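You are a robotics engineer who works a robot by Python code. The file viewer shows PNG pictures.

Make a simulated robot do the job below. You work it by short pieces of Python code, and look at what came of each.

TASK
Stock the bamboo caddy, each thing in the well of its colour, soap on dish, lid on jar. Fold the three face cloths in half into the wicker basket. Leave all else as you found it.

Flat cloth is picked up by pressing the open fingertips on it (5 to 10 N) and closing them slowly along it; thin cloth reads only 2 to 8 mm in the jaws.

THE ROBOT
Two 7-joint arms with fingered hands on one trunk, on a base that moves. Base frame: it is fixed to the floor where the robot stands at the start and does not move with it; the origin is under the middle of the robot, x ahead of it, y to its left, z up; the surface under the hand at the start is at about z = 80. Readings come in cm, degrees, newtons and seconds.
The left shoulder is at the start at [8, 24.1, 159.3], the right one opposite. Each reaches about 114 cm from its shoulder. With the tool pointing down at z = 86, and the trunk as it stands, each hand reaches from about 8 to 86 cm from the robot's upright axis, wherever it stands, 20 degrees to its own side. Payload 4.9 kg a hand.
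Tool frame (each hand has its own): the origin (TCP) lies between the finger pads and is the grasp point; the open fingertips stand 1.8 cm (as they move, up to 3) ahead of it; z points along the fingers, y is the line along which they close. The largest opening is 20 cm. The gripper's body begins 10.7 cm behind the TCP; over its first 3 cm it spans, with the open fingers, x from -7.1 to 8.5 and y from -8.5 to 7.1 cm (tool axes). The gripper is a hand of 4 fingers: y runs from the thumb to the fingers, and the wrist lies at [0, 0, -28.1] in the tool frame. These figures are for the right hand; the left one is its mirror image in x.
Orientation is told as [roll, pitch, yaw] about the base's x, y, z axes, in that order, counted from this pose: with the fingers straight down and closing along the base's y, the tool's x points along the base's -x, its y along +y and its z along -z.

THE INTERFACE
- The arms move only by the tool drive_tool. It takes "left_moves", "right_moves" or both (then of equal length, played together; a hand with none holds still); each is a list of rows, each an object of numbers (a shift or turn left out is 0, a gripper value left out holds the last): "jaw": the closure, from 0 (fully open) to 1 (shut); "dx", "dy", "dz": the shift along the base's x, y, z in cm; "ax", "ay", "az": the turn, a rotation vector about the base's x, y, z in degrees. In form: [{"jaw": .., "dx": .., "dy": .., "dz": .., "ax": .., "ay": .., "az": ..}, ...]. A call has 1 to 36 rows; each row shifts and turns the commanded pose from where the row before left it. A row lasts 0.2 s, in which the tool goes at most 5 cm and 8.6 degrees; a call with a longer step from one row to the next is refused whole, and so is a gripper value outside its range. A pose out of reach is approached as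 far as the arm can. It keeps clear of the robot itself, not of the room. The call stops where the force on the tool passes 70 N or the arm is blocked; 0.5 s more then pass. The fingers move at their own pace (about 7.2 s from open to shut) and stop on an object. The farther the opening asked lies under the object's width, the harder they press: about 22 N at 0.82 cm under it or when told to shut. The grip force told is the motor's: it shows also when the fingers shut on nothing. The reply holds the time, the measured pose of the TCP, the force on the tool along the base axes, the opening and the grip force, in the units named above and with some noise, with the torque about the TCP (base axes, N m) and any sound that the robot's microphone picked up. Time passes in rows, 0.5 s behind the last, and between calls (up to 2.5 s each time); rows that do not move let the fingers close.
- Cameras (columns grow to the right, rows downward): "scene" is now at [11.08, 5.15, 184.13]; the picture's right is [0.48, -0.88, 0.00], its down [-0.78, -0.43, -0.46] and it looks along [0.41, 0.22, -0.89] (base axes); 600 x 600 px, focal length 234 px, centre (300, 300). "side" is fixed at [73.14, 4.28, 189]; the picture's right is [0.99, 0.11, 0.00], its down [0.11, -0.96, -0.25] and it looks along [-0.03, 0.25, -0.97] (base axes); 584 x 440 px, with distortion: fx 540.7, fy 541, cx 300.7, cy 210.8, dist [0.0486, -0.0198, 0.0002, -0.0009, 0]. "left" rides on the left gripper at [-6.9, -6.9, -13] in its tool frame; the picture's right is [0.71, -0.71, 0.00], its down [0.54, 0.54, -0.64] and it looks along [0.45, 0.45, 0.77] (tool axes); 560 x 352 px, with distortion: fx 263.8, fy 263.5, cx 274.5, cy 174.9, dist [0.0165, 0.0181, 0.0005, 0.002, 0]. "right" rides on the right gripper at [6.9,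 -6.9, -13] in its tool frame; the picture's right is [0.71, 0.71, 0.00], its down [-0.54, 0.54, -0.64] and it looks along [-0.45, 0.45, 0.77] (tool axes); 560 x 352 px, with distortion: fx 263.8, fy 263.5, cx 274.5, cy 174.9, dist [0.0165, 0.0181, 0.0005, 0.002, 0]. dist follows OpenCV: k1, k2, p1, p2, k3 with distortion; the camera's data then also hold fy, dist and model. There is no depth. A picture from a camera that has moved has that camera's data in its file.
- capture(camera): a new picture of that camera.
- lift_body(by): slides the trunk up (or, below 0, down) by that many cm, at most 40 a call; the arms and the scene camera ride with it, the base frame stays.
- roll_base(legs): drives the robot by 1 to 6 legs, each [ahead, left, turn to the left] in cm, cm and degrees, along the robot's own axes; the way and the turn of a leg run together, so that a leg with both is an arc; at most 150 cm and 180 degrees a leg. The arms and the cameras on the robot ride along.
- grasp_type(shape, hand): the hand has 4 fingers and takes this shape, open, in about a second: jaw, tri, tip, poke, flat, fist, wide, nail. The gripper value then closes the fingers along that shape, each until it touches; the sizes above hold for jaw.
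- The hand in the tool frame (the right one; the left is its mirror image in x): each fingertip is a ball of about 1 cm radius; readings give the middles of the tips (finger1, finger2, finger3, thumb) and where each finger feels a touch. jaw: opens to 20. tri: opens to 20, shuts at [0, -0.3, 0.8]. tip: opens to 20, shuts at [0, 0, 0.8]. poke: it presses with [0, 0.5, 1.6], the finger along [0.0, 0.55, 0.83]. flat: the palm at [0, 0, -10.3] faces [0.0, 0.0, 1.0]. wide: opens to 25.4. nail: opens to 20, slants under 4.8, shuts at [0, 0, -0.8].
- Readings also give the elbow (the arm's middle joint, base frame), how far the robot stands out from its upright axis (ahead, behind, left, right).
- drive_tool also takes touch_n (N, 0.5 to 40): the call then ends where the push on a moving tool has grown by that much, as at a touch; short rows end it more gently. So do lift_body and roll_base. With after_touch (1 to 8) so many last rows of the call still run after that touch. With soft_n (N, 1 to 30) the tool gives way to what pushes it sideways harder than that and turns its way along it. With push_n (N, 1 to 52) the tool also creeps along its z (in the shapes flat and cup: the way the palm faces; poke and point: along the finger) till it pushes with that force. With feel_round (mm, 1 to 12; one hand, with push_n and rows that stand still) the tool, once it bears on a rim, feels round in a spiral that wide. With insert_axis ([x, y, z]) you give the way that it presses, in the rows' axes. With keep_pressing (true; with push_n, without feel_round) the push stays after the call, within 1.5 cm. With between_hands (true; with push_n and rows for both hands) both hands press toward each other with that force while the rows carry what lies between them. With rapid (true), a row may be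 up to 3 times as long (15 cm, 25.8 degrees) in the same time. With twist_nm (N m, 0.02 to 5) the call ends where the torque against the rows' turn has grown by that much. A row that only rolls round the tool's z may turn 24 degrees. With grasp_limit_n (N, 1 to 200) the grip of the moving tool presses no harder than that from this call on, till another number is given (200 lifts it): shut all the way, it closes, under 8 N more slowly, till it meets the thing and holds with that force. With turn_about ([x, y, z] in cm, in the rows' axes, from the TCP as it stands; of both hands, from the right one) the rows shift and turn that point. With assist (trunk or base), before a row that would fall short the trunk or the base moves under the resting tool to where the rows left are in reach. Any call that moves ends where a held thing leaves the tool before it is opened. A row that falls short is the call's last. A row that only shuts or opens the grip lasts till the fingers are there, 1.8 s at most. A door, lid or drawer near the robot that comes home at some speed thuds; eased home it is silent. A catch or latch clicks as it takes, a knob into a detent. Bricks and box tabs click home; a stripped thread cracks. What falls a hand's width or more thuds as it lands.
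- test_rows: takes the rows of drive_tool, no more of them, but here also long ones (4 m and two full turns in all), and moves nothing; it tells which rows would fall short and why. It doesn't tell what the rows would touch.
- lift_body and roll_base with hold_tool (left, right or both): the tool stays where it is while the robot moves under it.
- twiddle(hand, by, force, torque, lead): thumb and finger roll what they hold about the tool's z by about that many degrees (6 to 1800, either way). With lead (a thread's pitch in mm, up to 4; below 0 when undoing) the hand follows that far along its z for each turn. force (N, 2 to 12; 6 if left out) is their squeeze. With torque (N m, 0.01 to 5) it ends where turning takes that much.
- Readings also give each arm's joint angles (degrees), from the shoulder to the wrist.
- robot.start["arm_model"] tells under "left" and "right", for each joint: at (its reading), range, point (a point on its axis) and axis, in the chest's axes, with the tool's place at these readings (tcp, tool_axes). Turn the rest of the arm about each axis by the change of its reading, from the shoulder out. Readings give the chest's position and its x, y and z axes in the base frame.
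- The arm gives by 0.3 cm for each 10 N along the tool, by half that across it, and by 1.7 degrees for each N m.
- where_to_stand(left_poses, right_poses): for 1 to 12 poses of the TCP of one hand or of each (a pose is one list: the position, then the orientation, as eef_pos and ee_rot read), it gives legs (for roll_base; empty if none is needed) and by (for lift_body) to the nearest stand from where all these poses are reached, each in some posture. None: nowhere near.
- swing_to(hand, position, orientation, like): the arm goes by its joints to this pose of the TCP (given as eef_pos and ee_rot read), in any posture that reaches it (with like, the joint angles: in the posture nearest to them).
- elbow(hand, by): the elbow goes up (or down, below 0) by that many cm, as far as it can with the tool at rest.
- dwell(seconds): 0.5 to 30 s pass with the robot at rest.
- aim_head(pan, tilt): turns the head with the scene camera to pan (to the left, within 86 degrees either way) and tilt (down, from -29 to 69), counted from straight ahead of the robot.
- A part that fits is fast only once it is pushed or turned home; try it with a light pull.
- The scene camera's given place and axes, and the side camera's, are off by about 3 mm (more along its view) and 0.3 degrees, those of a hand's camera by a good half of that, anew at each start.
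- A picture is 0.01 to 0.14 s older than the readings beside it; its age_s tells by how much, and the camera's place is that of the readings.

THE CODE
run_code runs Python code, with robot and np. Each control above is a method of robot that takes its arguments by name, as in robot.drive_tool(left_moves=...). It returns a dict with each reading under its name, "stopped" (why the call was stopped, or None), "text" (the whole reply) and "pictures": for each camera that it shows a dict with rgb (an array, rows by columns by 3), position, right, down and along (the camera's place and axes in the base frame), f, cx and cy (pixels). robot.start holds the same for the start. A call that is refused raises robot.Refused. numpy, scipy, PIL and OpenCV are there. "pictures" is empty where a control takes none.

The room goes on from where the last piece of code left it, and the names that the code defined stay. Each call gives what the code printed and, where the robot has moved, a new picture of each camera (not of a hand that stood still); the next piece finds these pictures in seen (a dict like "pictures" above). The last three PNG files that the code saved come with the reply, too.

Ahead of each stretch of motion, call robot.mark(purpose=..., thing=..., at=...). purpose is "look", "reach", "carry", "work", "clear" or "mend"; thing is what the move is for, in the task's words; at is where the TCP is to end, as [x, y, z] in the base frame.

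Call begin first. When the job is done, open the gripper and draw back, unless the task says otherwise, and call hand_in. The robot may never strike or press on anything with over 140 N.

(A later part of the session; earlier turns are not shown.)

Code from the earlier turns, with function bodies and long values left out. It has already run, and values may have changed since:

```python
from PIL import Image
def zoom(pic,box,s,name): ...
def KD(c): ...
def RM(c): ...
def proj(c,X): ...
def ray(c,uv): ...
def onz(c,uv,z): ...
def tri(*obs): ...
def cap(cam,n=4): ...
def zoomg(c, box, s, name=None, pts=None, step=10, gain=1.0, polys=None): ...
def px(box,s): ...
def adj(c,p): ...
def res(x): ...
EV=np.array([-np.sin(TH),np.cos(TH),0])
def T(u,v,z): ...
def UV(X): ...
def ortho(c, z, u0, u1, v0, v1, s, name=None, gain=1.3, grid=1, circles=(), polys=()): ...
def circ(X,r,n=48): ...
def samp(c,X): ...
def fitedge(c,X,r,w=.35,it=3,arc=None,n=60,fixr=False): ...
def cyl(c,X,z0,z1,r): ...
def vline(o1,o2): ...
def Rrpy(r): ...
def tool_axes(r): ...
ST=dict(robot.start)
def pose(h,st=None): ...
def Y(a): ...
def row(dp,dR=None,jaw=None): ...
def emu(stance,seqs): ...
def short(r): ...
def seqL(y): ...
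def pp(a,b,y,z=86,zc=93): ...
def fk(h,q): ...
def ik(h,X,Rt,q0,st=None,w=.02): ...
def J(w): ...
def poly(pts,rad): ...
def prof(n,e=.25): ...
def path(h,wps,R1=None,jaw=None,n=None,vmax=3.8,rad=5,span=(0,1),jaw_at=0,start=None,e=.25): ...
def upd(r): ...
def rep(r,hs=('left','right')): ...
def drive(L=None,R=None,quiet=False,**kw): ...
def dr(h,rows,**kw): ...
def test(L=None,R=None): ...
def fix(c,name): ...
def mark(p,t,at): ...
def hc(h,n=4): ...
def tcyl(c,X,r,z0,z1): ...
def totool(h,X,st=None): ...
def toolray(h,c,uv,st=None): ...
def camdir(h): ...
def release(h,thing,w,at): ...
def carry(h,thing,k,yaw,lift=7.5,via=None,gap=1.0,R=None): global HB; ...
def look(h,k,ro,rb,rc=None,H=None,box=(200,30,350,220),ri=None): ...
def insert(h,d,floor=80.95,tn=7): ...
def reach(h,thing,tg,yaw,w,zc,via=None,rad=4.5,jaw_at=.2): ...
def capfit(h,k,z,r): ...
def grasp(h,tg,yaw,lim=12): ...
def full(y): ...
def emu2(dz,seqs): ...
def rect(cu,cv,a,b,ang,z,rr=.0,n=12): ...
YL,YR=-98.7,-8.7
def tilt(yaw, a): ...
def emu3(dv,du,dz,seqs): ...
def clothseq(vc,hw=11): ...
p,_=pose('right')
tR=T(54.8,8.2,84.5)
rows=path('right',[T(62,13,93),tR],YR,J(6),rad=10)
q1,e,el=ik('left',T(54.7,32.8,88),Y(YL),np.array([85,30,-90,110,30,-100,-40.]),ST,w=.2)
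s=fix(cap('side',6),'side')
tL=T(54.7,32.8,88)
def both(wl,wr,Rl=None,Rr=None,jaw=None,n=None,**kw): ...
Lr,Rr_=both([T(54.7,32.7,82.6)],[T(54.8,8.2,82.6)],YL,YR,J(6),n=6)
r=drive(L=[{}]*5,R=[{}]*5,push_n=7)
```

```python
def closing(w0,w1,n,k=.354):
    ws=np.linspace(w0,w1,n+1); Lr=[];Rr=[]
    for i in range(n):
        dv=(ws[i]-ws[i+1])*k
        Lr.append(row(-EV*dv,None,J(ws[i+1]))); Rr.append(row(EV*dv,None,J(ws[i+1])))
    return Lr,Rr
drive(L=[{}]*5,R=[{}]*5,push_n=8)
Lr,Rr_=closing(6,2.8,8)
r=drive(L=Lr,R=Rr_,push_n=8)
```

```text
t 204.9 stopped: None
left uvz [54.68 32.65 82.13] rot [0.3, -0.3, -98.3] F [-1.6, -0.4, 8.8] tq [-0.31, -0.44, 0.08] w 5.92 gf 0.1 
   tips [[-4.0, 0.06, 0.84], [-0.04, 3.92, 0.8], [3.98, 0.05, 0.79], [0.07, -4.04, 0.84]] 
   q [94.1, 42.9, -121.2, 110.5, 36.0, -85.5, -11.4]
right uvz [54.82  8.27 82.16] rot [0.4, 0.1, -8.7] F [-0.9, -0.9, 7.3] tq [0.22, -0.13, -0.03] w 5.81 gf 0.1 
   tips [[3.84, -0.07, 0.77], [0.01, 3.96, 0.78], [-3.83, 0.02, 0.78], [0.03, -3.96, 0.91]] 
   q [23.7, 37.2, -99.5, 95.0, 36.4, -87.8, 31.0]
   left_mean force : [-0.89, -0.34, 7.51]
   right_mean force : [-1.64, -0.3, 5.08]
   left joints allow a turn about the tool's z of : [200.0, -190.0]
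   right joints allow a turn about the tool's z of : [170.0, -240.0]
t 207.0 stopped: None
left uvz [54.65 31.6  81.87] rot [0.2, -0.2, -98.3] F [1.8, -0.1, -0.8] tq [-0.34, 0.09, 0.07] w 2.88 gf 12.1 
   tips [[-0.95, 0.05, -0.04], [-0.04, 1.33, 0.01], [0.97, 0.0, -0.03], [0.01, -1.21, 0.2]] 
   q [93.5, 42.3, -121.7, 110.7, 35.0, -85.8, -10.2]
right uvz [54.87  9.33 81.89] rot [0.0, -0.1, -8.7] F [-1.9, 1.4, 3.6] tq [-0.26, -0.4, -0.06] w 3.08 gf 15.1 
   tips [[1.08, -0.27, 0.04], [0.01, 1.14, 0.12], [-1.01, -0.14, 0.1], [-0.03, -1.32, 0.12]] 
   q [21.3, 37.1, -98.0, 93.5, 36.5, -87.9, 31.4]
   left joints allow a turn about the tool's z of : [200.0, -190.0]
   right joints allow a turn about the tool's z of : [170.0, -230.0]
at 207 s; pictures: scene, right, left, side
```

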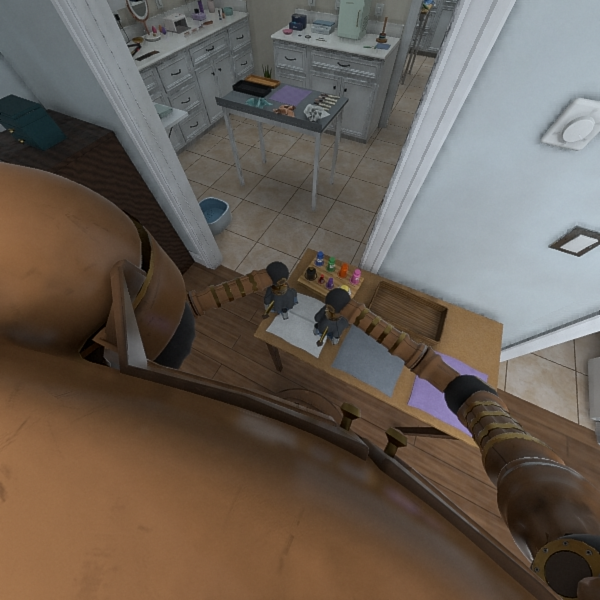

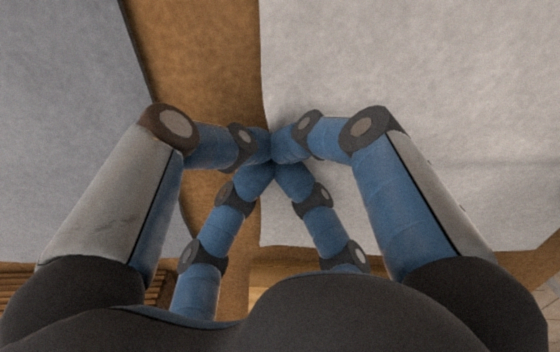

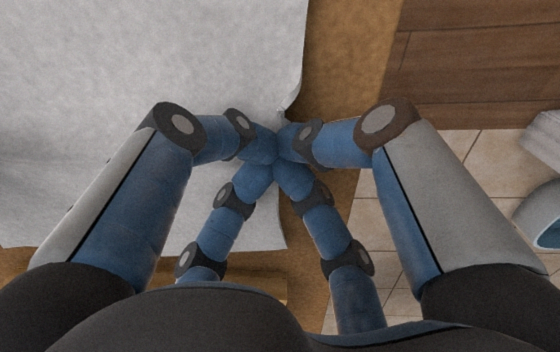

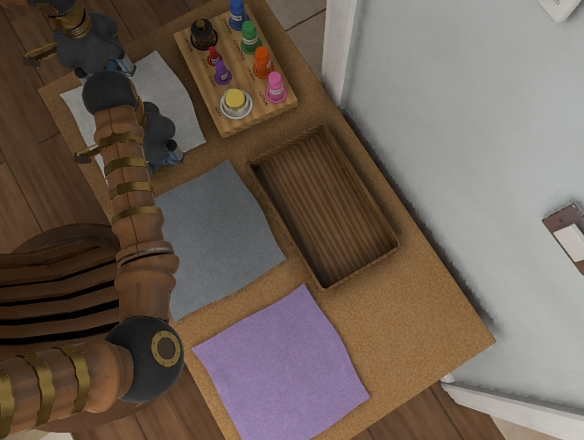

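```python
print(r['text'])
cl=hc('left',4); cr=hc('right',4); s=fix(cap('side',4),'side')
zoomg(cl,(120,40,400,280),4,'a.png',gain=1.3,step=20); zoomg(cr,(160,40,560,280),3.2,'b.png',gain=1.3,step=20)
ortho(s,80.45,38,72,4,38,24,'c.png',grid=2)
```

```text
time_s: 207.0
left_eef_pos: [25.34, 57.82, 81.87]
left_ee_rot: [0.2, -0.2, -98.3]
left_contact_force: [1.8, -0.1, -0.8]
left_wrist_torque: [-0.34, 0.09, 0.07]
left_grip_width: 2.88
left_finger_force: 12.1
left_shape: jaw
left_fingertips: [[-0.95, 0.05, -0.04], [-0.04, 1.33, 0.01], [0.97, 0.0, -0.03], [0.01, -1.21, 0.2]]
left_joint angles: [93.5, 42.3, -121.7, 110.7, 35.0, -85.8, -10.2]
left_elbow: [-15.8, 53.8, 116.3]
right_eef_pos: [38.7, 40.0, 81.89]
right_ee_rot: [0.0, -0.1, -8.7]
right_contact_force: [-1.9, 1.4, 3.6]
right_wrist_torque: [-0.26, -0.4, -0.06]
right_grip_width: 3.08
right_finger_force: 15.1
right_shape: jaw
right_fingertips: [[1.08, -0.27, 0.04], [0.01, 1.14, 0.12], [-1.01, -0.14, 0.1], [-0.03, -1.32, 0.12]]
right_joint angles: [21.3, 37.1, -98.0, 93.5, 36.5, -87.9, 31.4]
right_elbow: [52.1, 0.8, 114.9]
left joints allow a turn about the tool's z of: [200.0, -190.0]
right joints allow a turn about the tool's z of: [170.0, -230.0]
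trunk travel left (down, up): [-52.7, 31.3]
robot x, y, heading: [6.64, 5.14, 35.8]
stands out: [53.0, 30.0, 62.0, 37.0]
chest position: [7.15, 5.71, 150.89]
chest axes: [[0.8139, 0.5809, -0.003], [-0.5809, 0.8139, -0.0017], [0.0015, 0.0031, 1.0]]
head pan, tilt: [28.8, 61.4]
at 208 s; pictures: a.png, b.png, c.png
```

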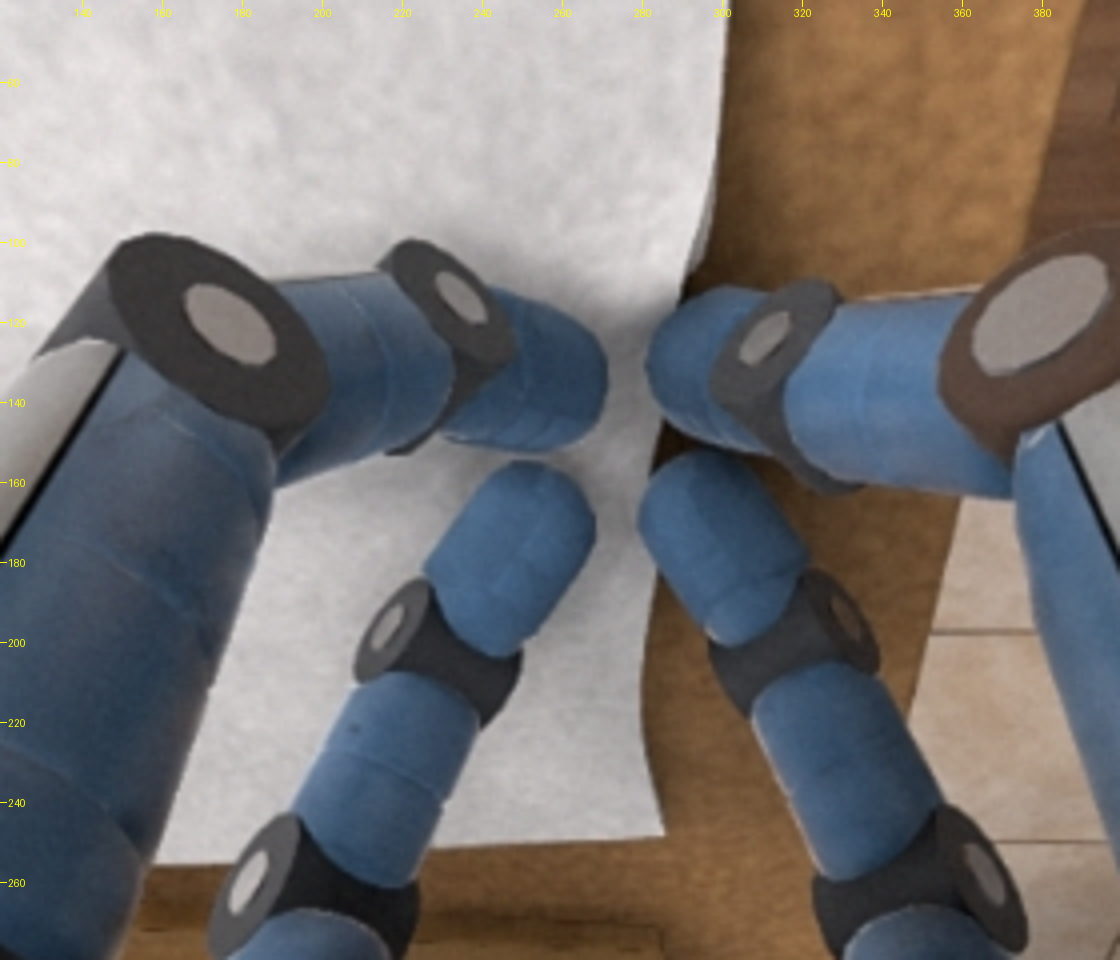

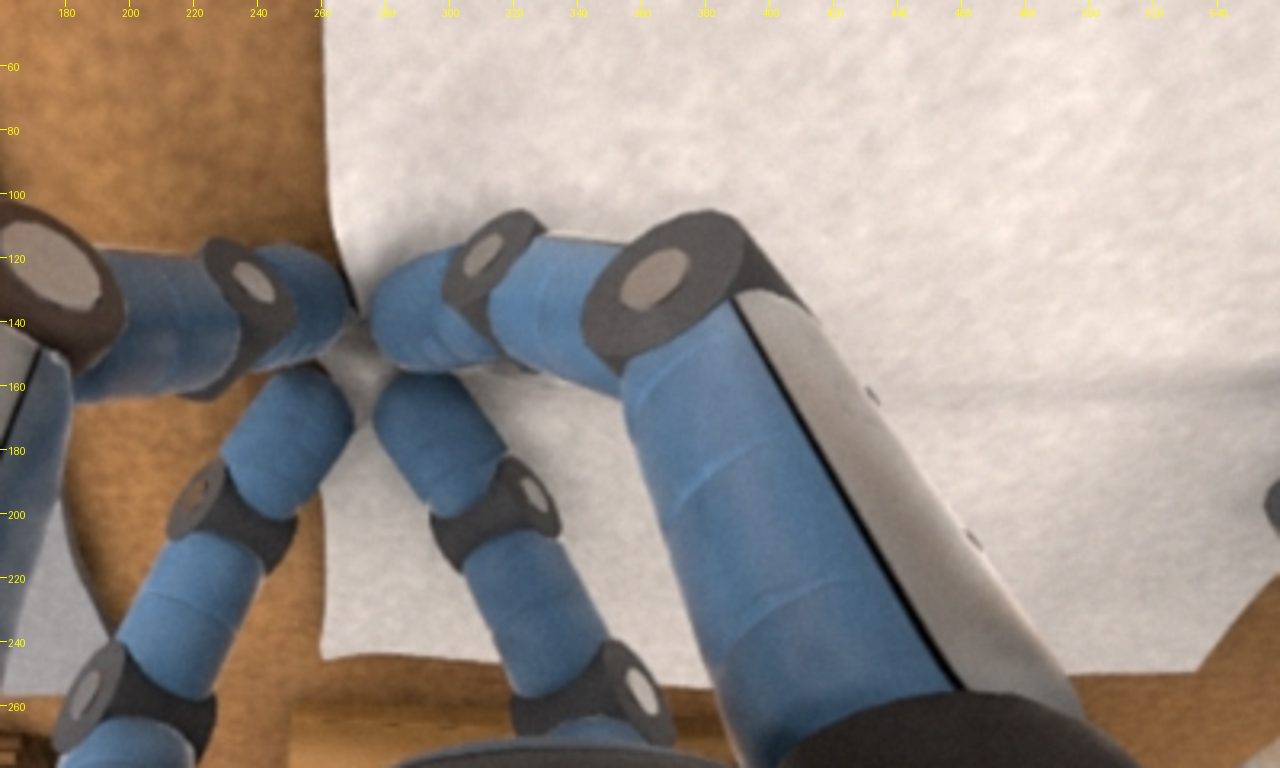

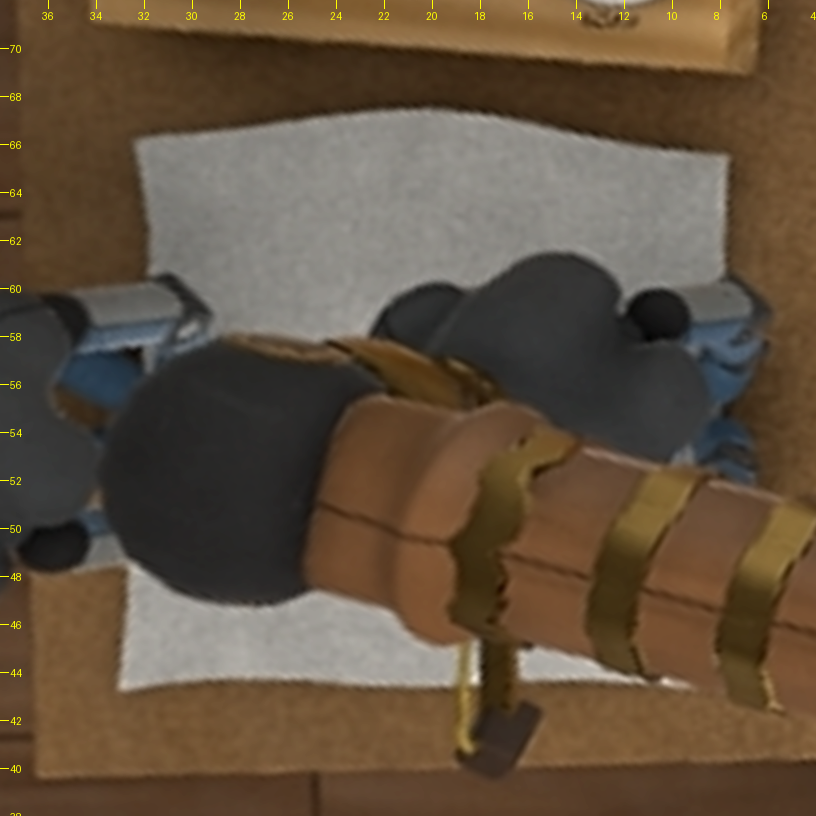

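```python
r=robot.capture(camera='left'); print(r['text'])
cl=hc('left',4); cr=hc('right',4)
def enh(c,box,s,name):
    a=c['rgb'][box[1]:box[3],box[0]:box[2]].astype(float); a=np.clip((a-70)*1.9,0,255).astype(np.uint8)
    Image.fromarray(a).resize((int(a.shape[1]*s),int(a.shape[0]*s)),Image.BICUBIC).save(name)
enh(cl,(0,60,360,260),3.6,'a.png'); enh(cr,(200,60,560,260),3.6,'b.png')
```

```text
taken
at 208 s; pictures: a.png, b.png
```

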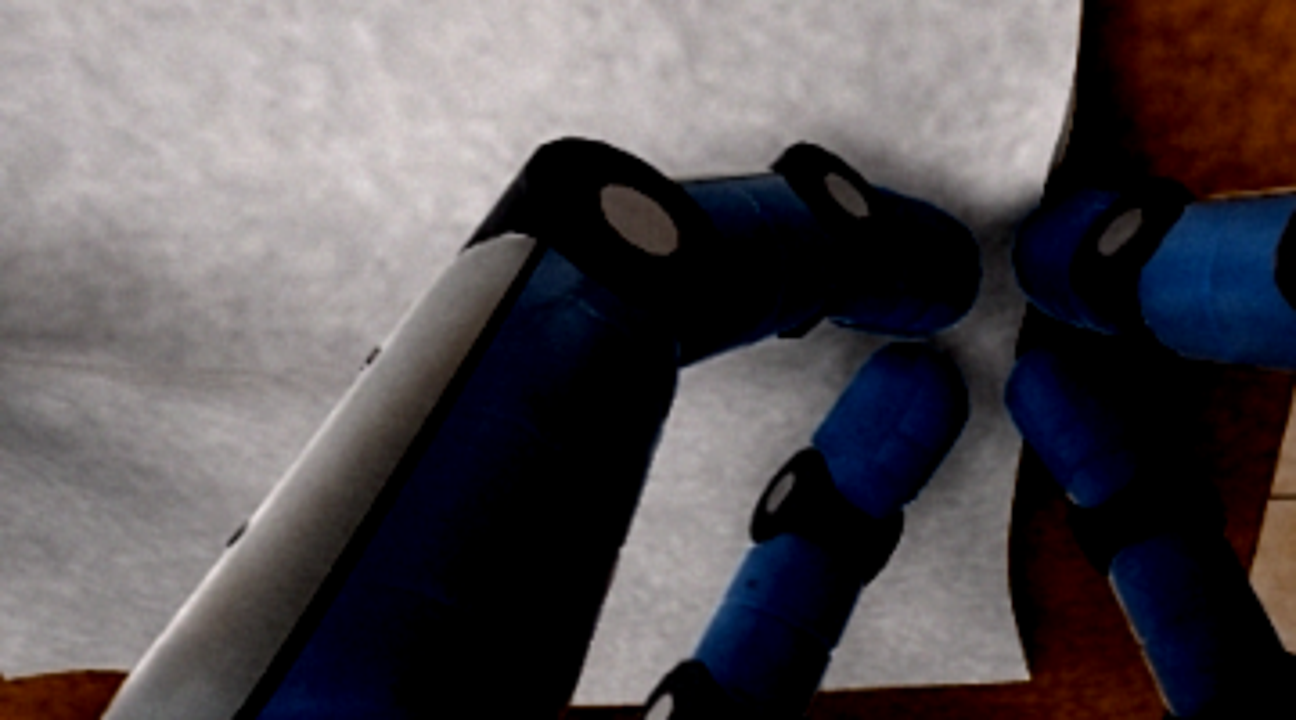

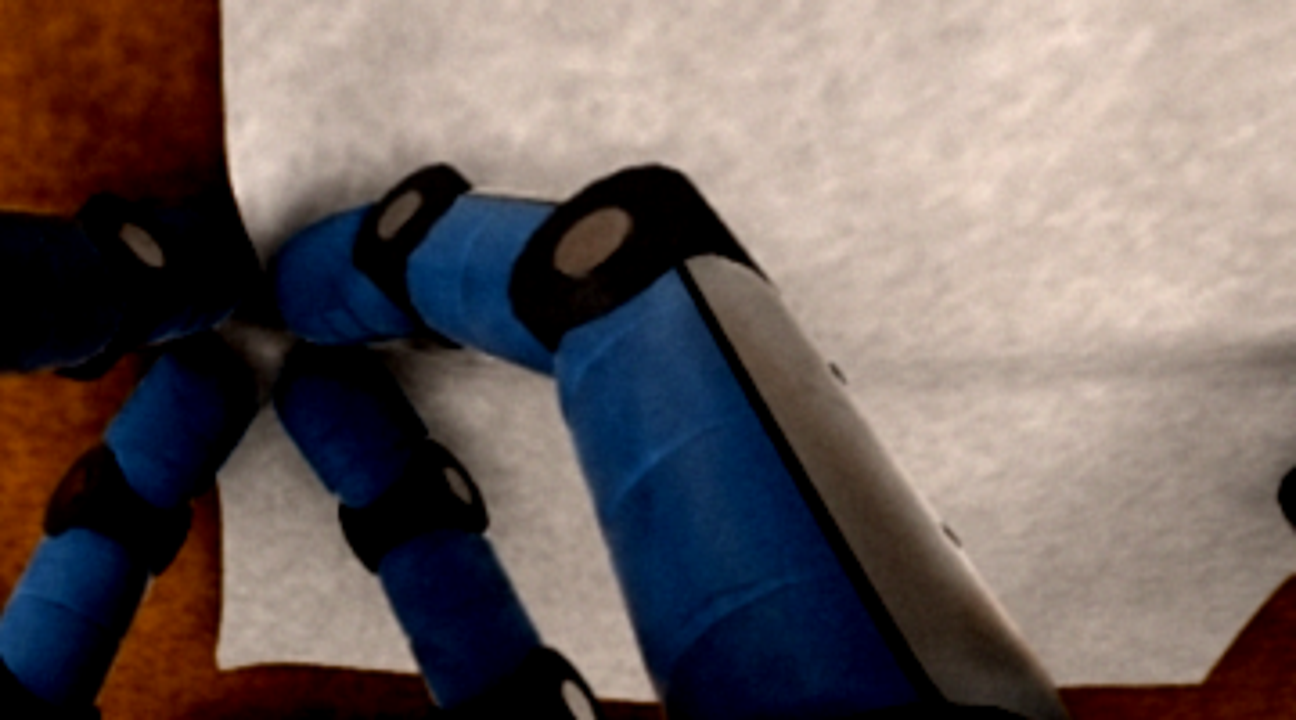

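```python
r=drive(L=[row(-EV*.15,None,1.0)]*2+[{}]*5,R=[row(EV*.15,None,1.0)]*2+[{}]*5,push_n=7)
cl=hc('left',3); cr=hc('right',3)
zoomg(cl,(180,80,360,240),5,'a.png',gain=1.4,step=20); zoomg(cr,(190,80,370,240),5,'b.png',gain=1.4,step=20)
```

```text
t 209.6 stopped: None
left uvz [54.62 31.33 81.6 ] rot [-0.1, 0.0, -98.4] F [-2.8, 0.8, 7.9] tq [-0.31, -0.19, 0.05] w 2.2 gf 22.0 
   tips [[-0.82, 0.11, 0.06], [0.07, 1.21, 0.19], [0.78, 0.07, 0.12], [-0.02, -1.07, 0.29]] 
   q [93.1, 42.0, -121.8, 110.2, 34.6, -85.8, -10.0]
right uvz [54.85  9.52 81.82] rot [0.0, -0.1, -8.7] F [-1.6, -1.1, 7.3] tq [-0.22, -0.55, -0.07] w 2.2 gf 21.6 
   tips [[1.43, -0.07, 0.47], [-0.05, 1.23, 0.28], [-0.85, -0.28, 0.12], [0.0, -1.31, 0.38]] 
   q [20.8, 37.0, -97.6, 93.0, 36.5, -87.7, 31.4]
   left_mean force : [-2.37, 1.21, 6.29]
   right_mean force : [-0.99, -0.92, 6.49]
   left joints allow a turn about the tool's z of : [200.0, -190.0]
   right joints allow a turn about the tool's z of : [170.0, -230.0]
at 210 s; pictures: scene, right, left, side, a.png, b.png
```

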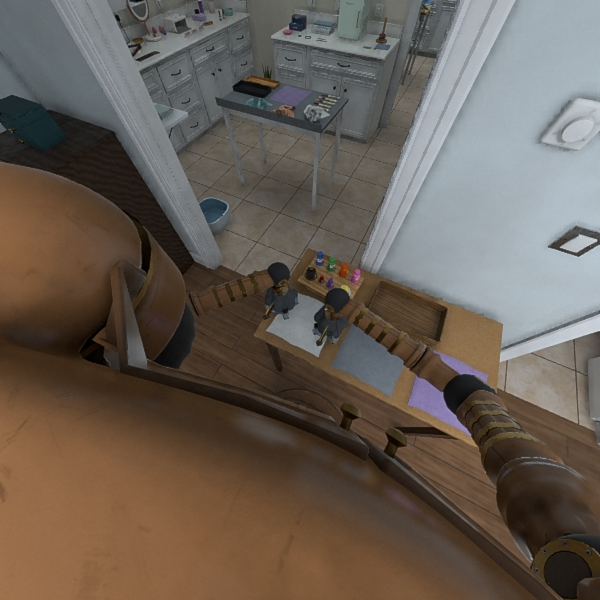

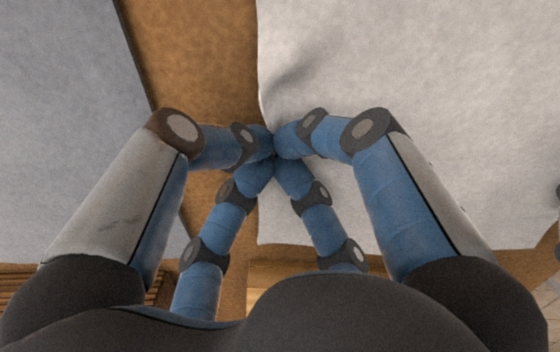

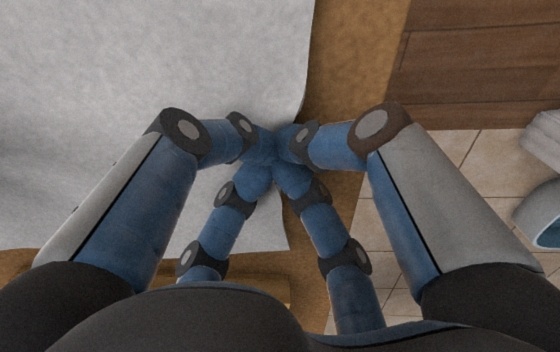

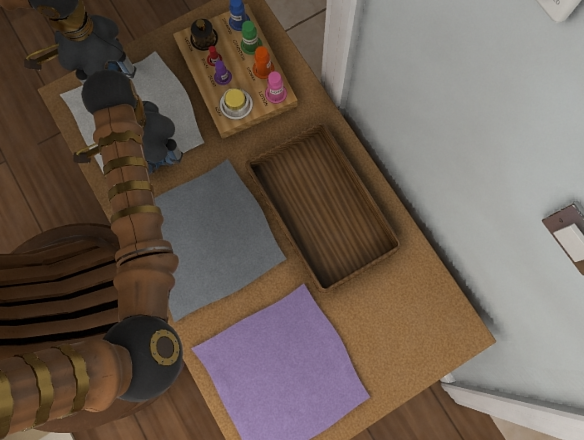

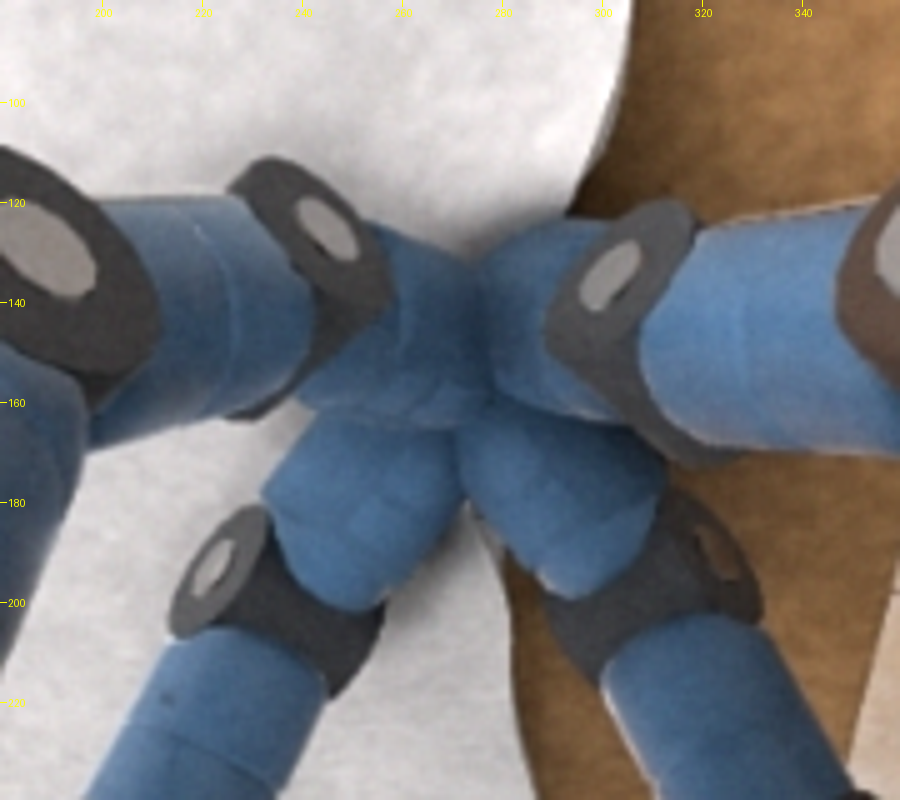

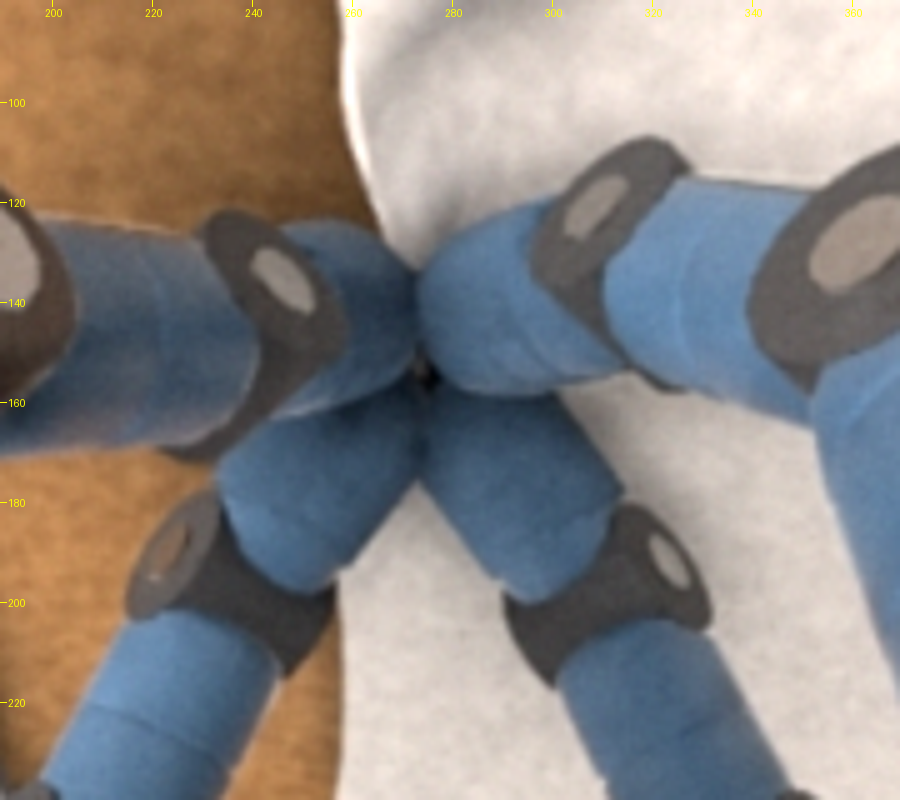

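```python
rows=[row([0,0,z]) for z in (.4,.6,.8,.8,.6,.3)]
r=drive(L=rows,R=rows)
cl=hc('left',3); cr=hc('right',3)
zoomg(cl,(100,20,400,270),3.6,'a.png',gain=1.3,step=20); zoomg(cr,(160,20,460,270),3.6,'b.png',gain=1.3,step=20)
```

```text
t 210.7 stopped: stopped in row 5 (left hand): the held thing left the tool; the commanded pose is now the measured one
left uvz [54.63 31.39 84.18] rot [0.0, 0.0, -98.3] F [-1.2, 1.6, -2.1] tq [-0.4, -0.35, -0.04] w 1.36 gf 0.1 
   tips [[-1.31, -0.04, 0.76], [-0.07, 2.08, 0.69], [1.34, 0.0, 0.64], [0.0, -1.48, 0.81]] 
   q [93.2, 43.0, -120.6, 113.7, 35.8, -88.5, -9.1]
right uvz [54.84  9.59 84.45] rot [0.1, -0.1, -8.7] F [-1.9, -1.0, -3.3] tq [0.2, -0.41, -0.02] w 2.18 gf 21.8 
   tips [[1.43, -0.07, 0.47], [-0.05, 1.23, 0.28], [-0.89, -0.19, 0.09], [0.0, -1.31, 0.38]] 
   q [21.2, 37.7, -96.7, 96.4, 37.1, -90.9, 32.3]
   left joints allow a turn about the tool's z of : [210.0, -190.0]
   right joints allow a turn about the tool's z of : [170.0, -240.0]
   stopped in row 5 (left hand) : the held thing left the tool; the commanded pose is now the measured one
at 211 s; pictures: scene, right, left, side, a.png, b.png
```

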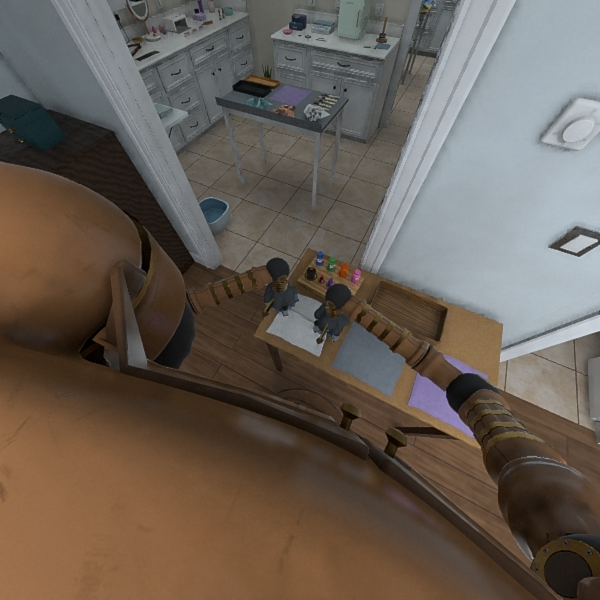

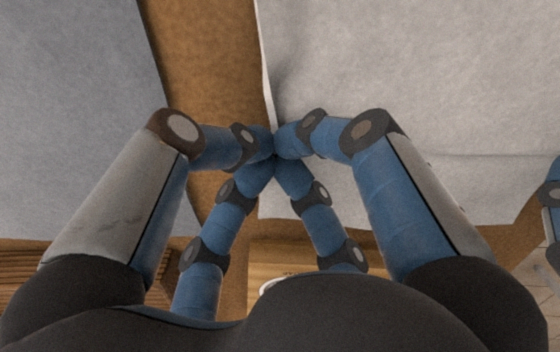

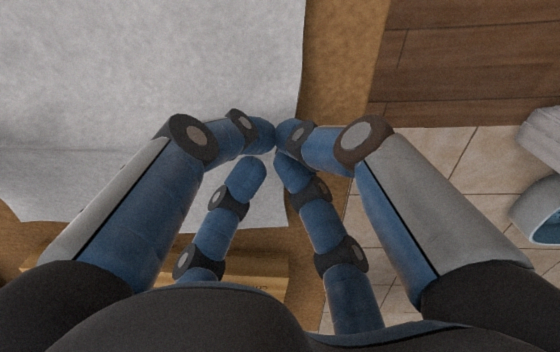

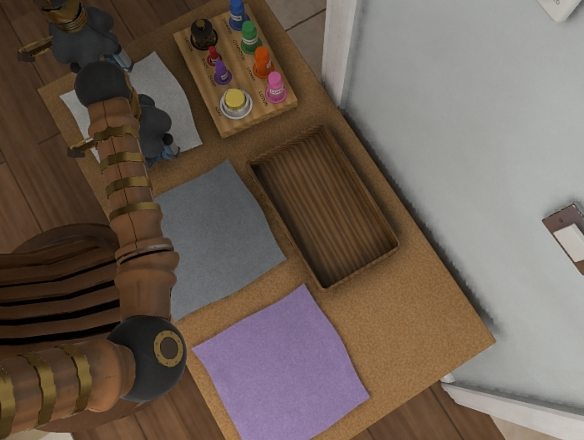

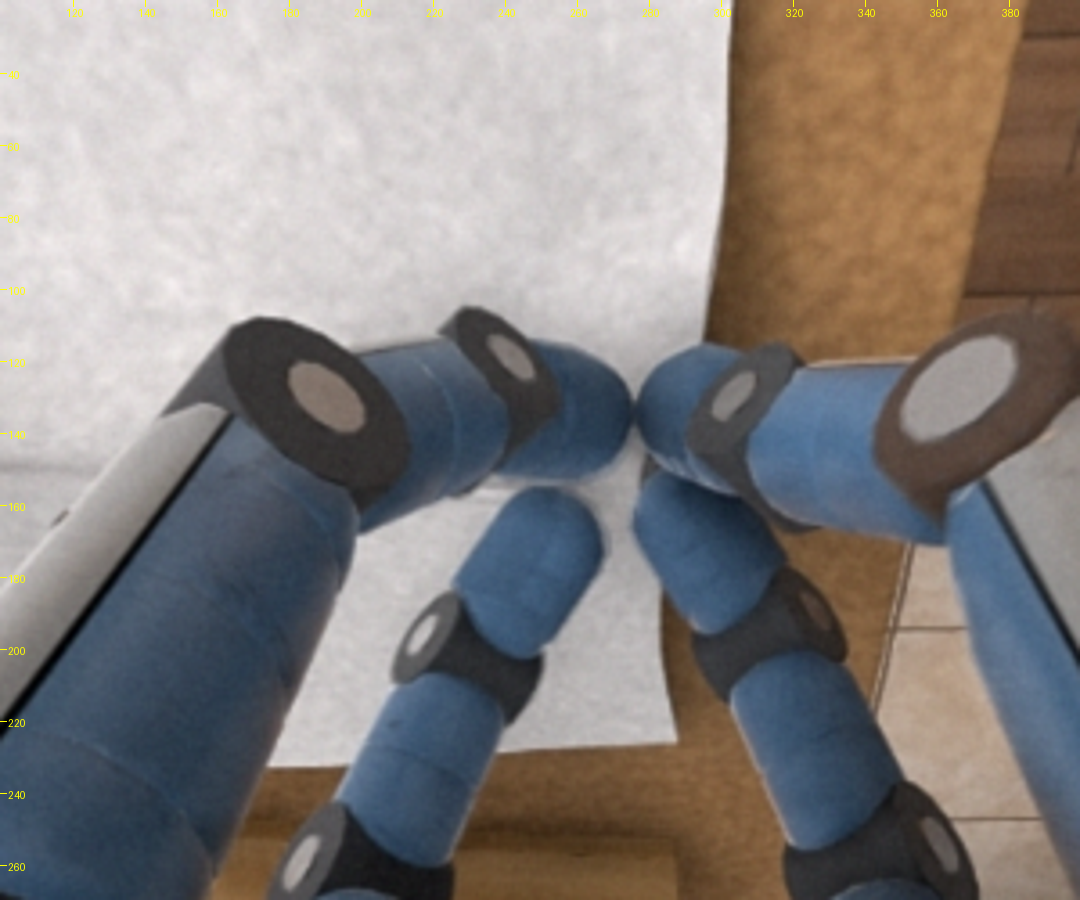

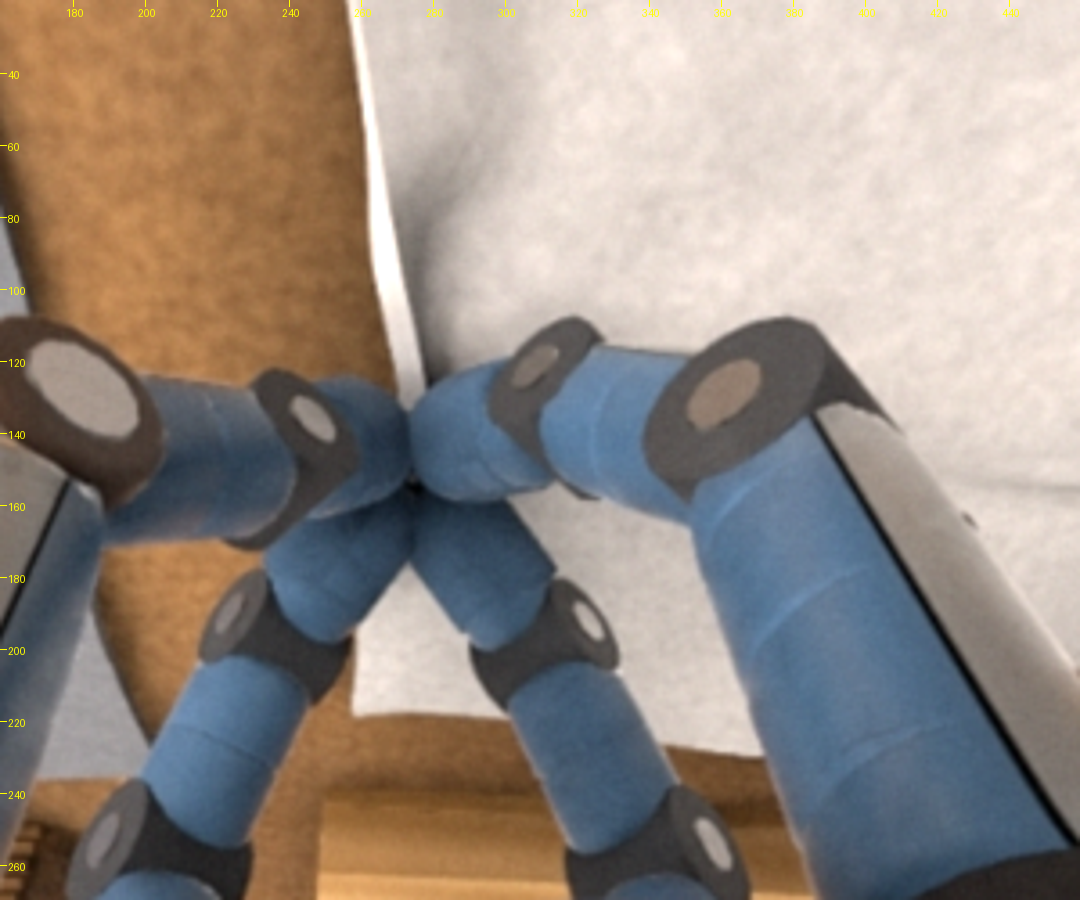

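```python
s=fix(cap('side',4),'side')
ortho(s,80.45,38,72,4,38,24,'c.png',grid=2)
for z in (81,82,83,84):
    print(z,[UV(onz(cl,p,z)).round(1).tolist() for p in [(10,148),(110,149),(240,155),(275,152)]],[UV(onz(cr,p,z)).round(1).tolist() for p in [(420,153),(500,157),(540,158)]])
print('far left corner',UV(onz(cl,(287,225.5),80.5)),'far right',UV(onz(cr,(257.5,217.5),80.5)))
enh(cl,(0,0,360,260),3.4,'a.png')
```

```text
81 [[56.3, 12.1, 81.0], [56.3, 19.1, 81.0], [56.7, 28.6, 81.0], [56.4, 31.2, 81.0]] [[56.8, 20.6, 81.0], [57.2, 26.6, 81.0], [57.3, 29.5, 81.0]]
82 [[55.6, 13.3, 82.0], [55.6, 19.8, 82.0], [55.9, 28.7, 82.0], [55.6, 31.2, 82.0]] [[56.1, 19.9, 82.0], [56.5, 25.6, 82.0], [56.6, 28.3, 82.0]]
83 [[54.9, 14.5, 83.0], [54.9, 20.6, 83.0], [55.2, 28.9, 83.0], [54.9, 31.2, 83.0]] [[55.4, 19.3, 83.0], [55.8, 24.6, 83.0], [55.9, 27.1, 83.0]]
84 [[54.2, 15.7, 84.0], [54.2, 21.3, 84.0], [54.5, 29.1, 84.0], [54.2, 31.2, 84.0]] [[54.7, 18.6, 84.0], [55.0, 23.6, 84.0], [55.1, 25.9, 84.0]]
far left corner [65.47 32.48 80.5 ] far right [64.93  7.81 80.5 ]
at 211 s; pictures: c.png, a.png
```

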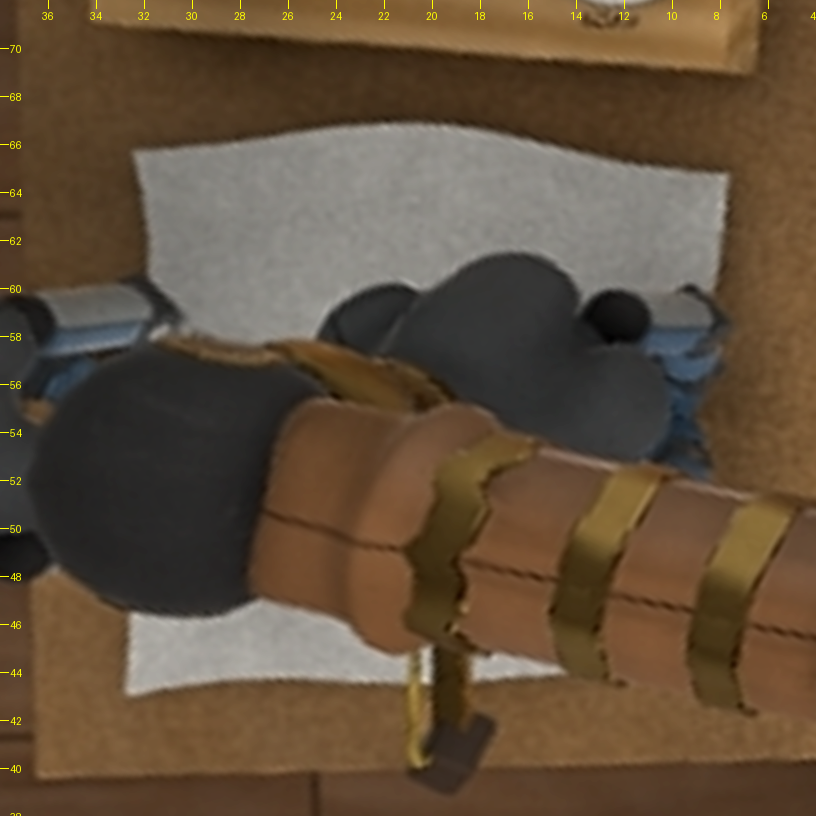

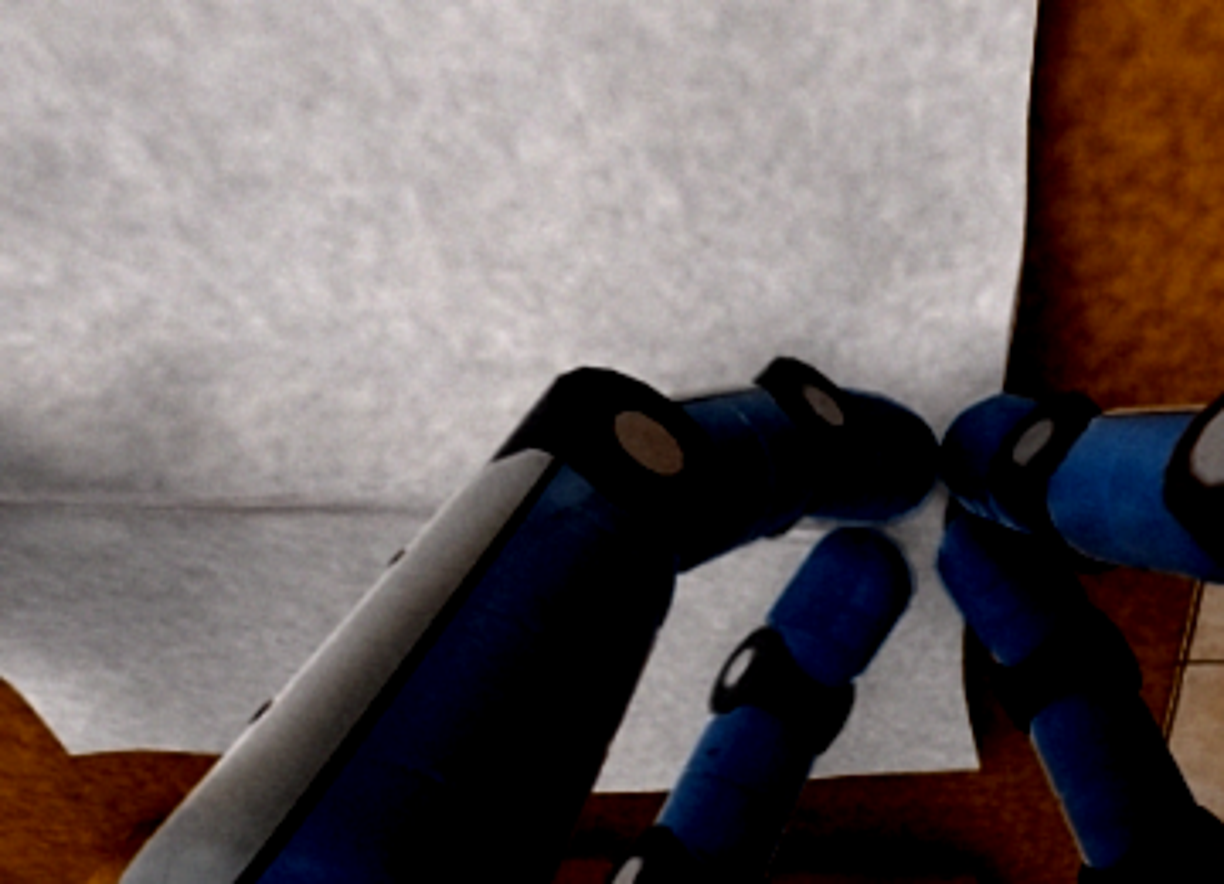

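```python
mark('mend','white face cloth',T(54.5,29.2,82))
p,_=pose('left')
rows=[row([0,0,.1],None,J(7.2))]*6+path('left',[T(54.5,30.2,82.3)],YL,start=(p+[0,0,.6],pose('left')[1]),n=6)
drive(L=rows)
r=drive(L=[{}]*5,push_n=8)
```

```text
t 213.8 stopped: None
left uvz [54.49 30.25 82.33] rot [0.0, -0.2, -98.8] F [0.8, -0.1, 0.6] tq [0.06, 0.2, 0.14] w 7.08 gf 0.0 
   tips [[-4.52, 0.04, 0.78], [0.01, 4.64, 0.73], [4.46, -0.08, 0.84], [-0.01, -4.62, 0.76]] 
   q [92.4, 42.0, -121.9, 111.7, 34.7, -86.9, -8.9]
   left joints allow a turn about the tool's z of : [210.0, -190.0]
t 215.1 stopped: None
left uvz [54.55 30.19 82.06] rot [0.4, -0.3, -98.9] F [0.3, 0.4, 7.6] tq [0.0, -0.01, 0.14] w 7.15 gf 0.0 
   tips [[-4.57, -0.18, 0.81], [-0.03, 4.49, 0.85], [4.46, -0.08, 0.84], [-0.01, -4.62, 0.76]] 
   q [92.5, 42.0, -122.0, 111.3, 34.8, -86.1, -9.2]
   left_mean force : [0.52, -0.17, 5.43]
   right_mean force : [-1.99, -0.92, -3.54]
   left joints allow a turn about the tool's z of : [210.0, -190.0]
at 215 s; pictures: scene, left, side
```

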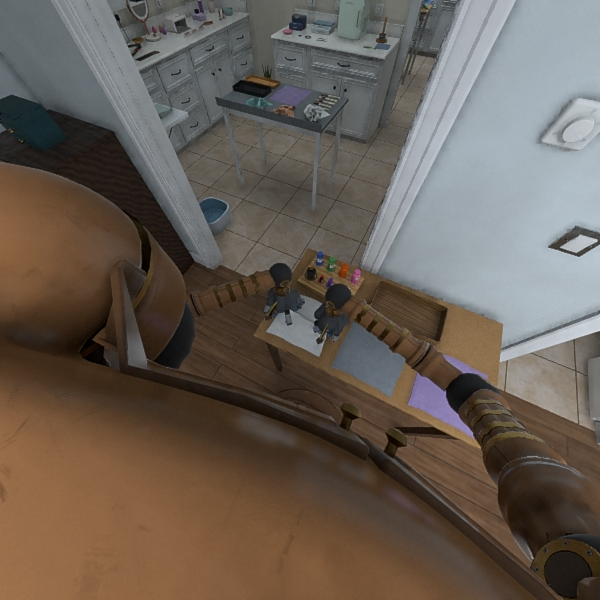

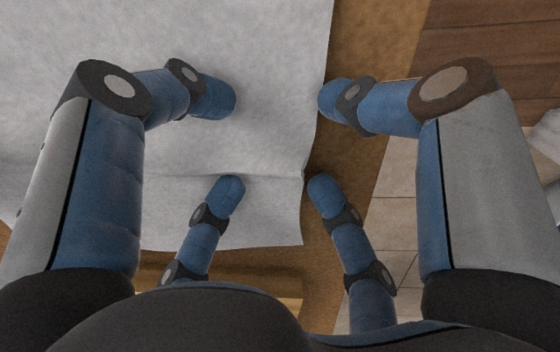

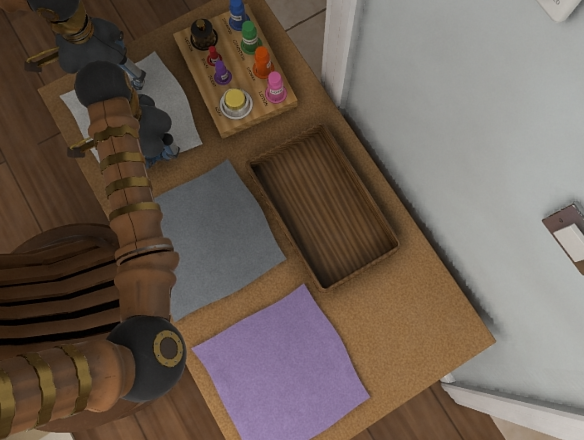

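```python
ws=np.linspace(7.2,1.6,9)[1:]
rows=[row(-EV*.13,None,J(w)) for w in ws]+[{'jaw':1.0}]+[{}]*3
r=drive(L=rows,push_n=8)
cl=hc('left',3)
zoomg(cl,(100,20,400,270),3.6,'a.png',gain=1.3,step=20)
```

```text
t 218.0 stopped: None
left uvz [54.51 29.43 81.77] rot [-0.3, 0.1, -98.8] F [-5.5, 4.9, 10.1] tq [0.08, 0.13, -0.02] w 3.08 gf 22.1 
   tips [[-0.89, -0.12, -0.11], [-0.14, 1.17, -0.02], [1.16, -0.2, 0.1], [-0.02, -1.78, 0.43]] 
   q [91.4, 41.3, -122.2, 111.0, 33.7, -86.9, -8.0]
   left_mean force : [-5.22, 4.63, 10.06]
   right_mean force : [-1.94, -0.93, -3.54]
   left joints allow a turn about the tool's z of : [210.0, -190.0]
at 218 s; pictures: scene, left, side, a.png
```

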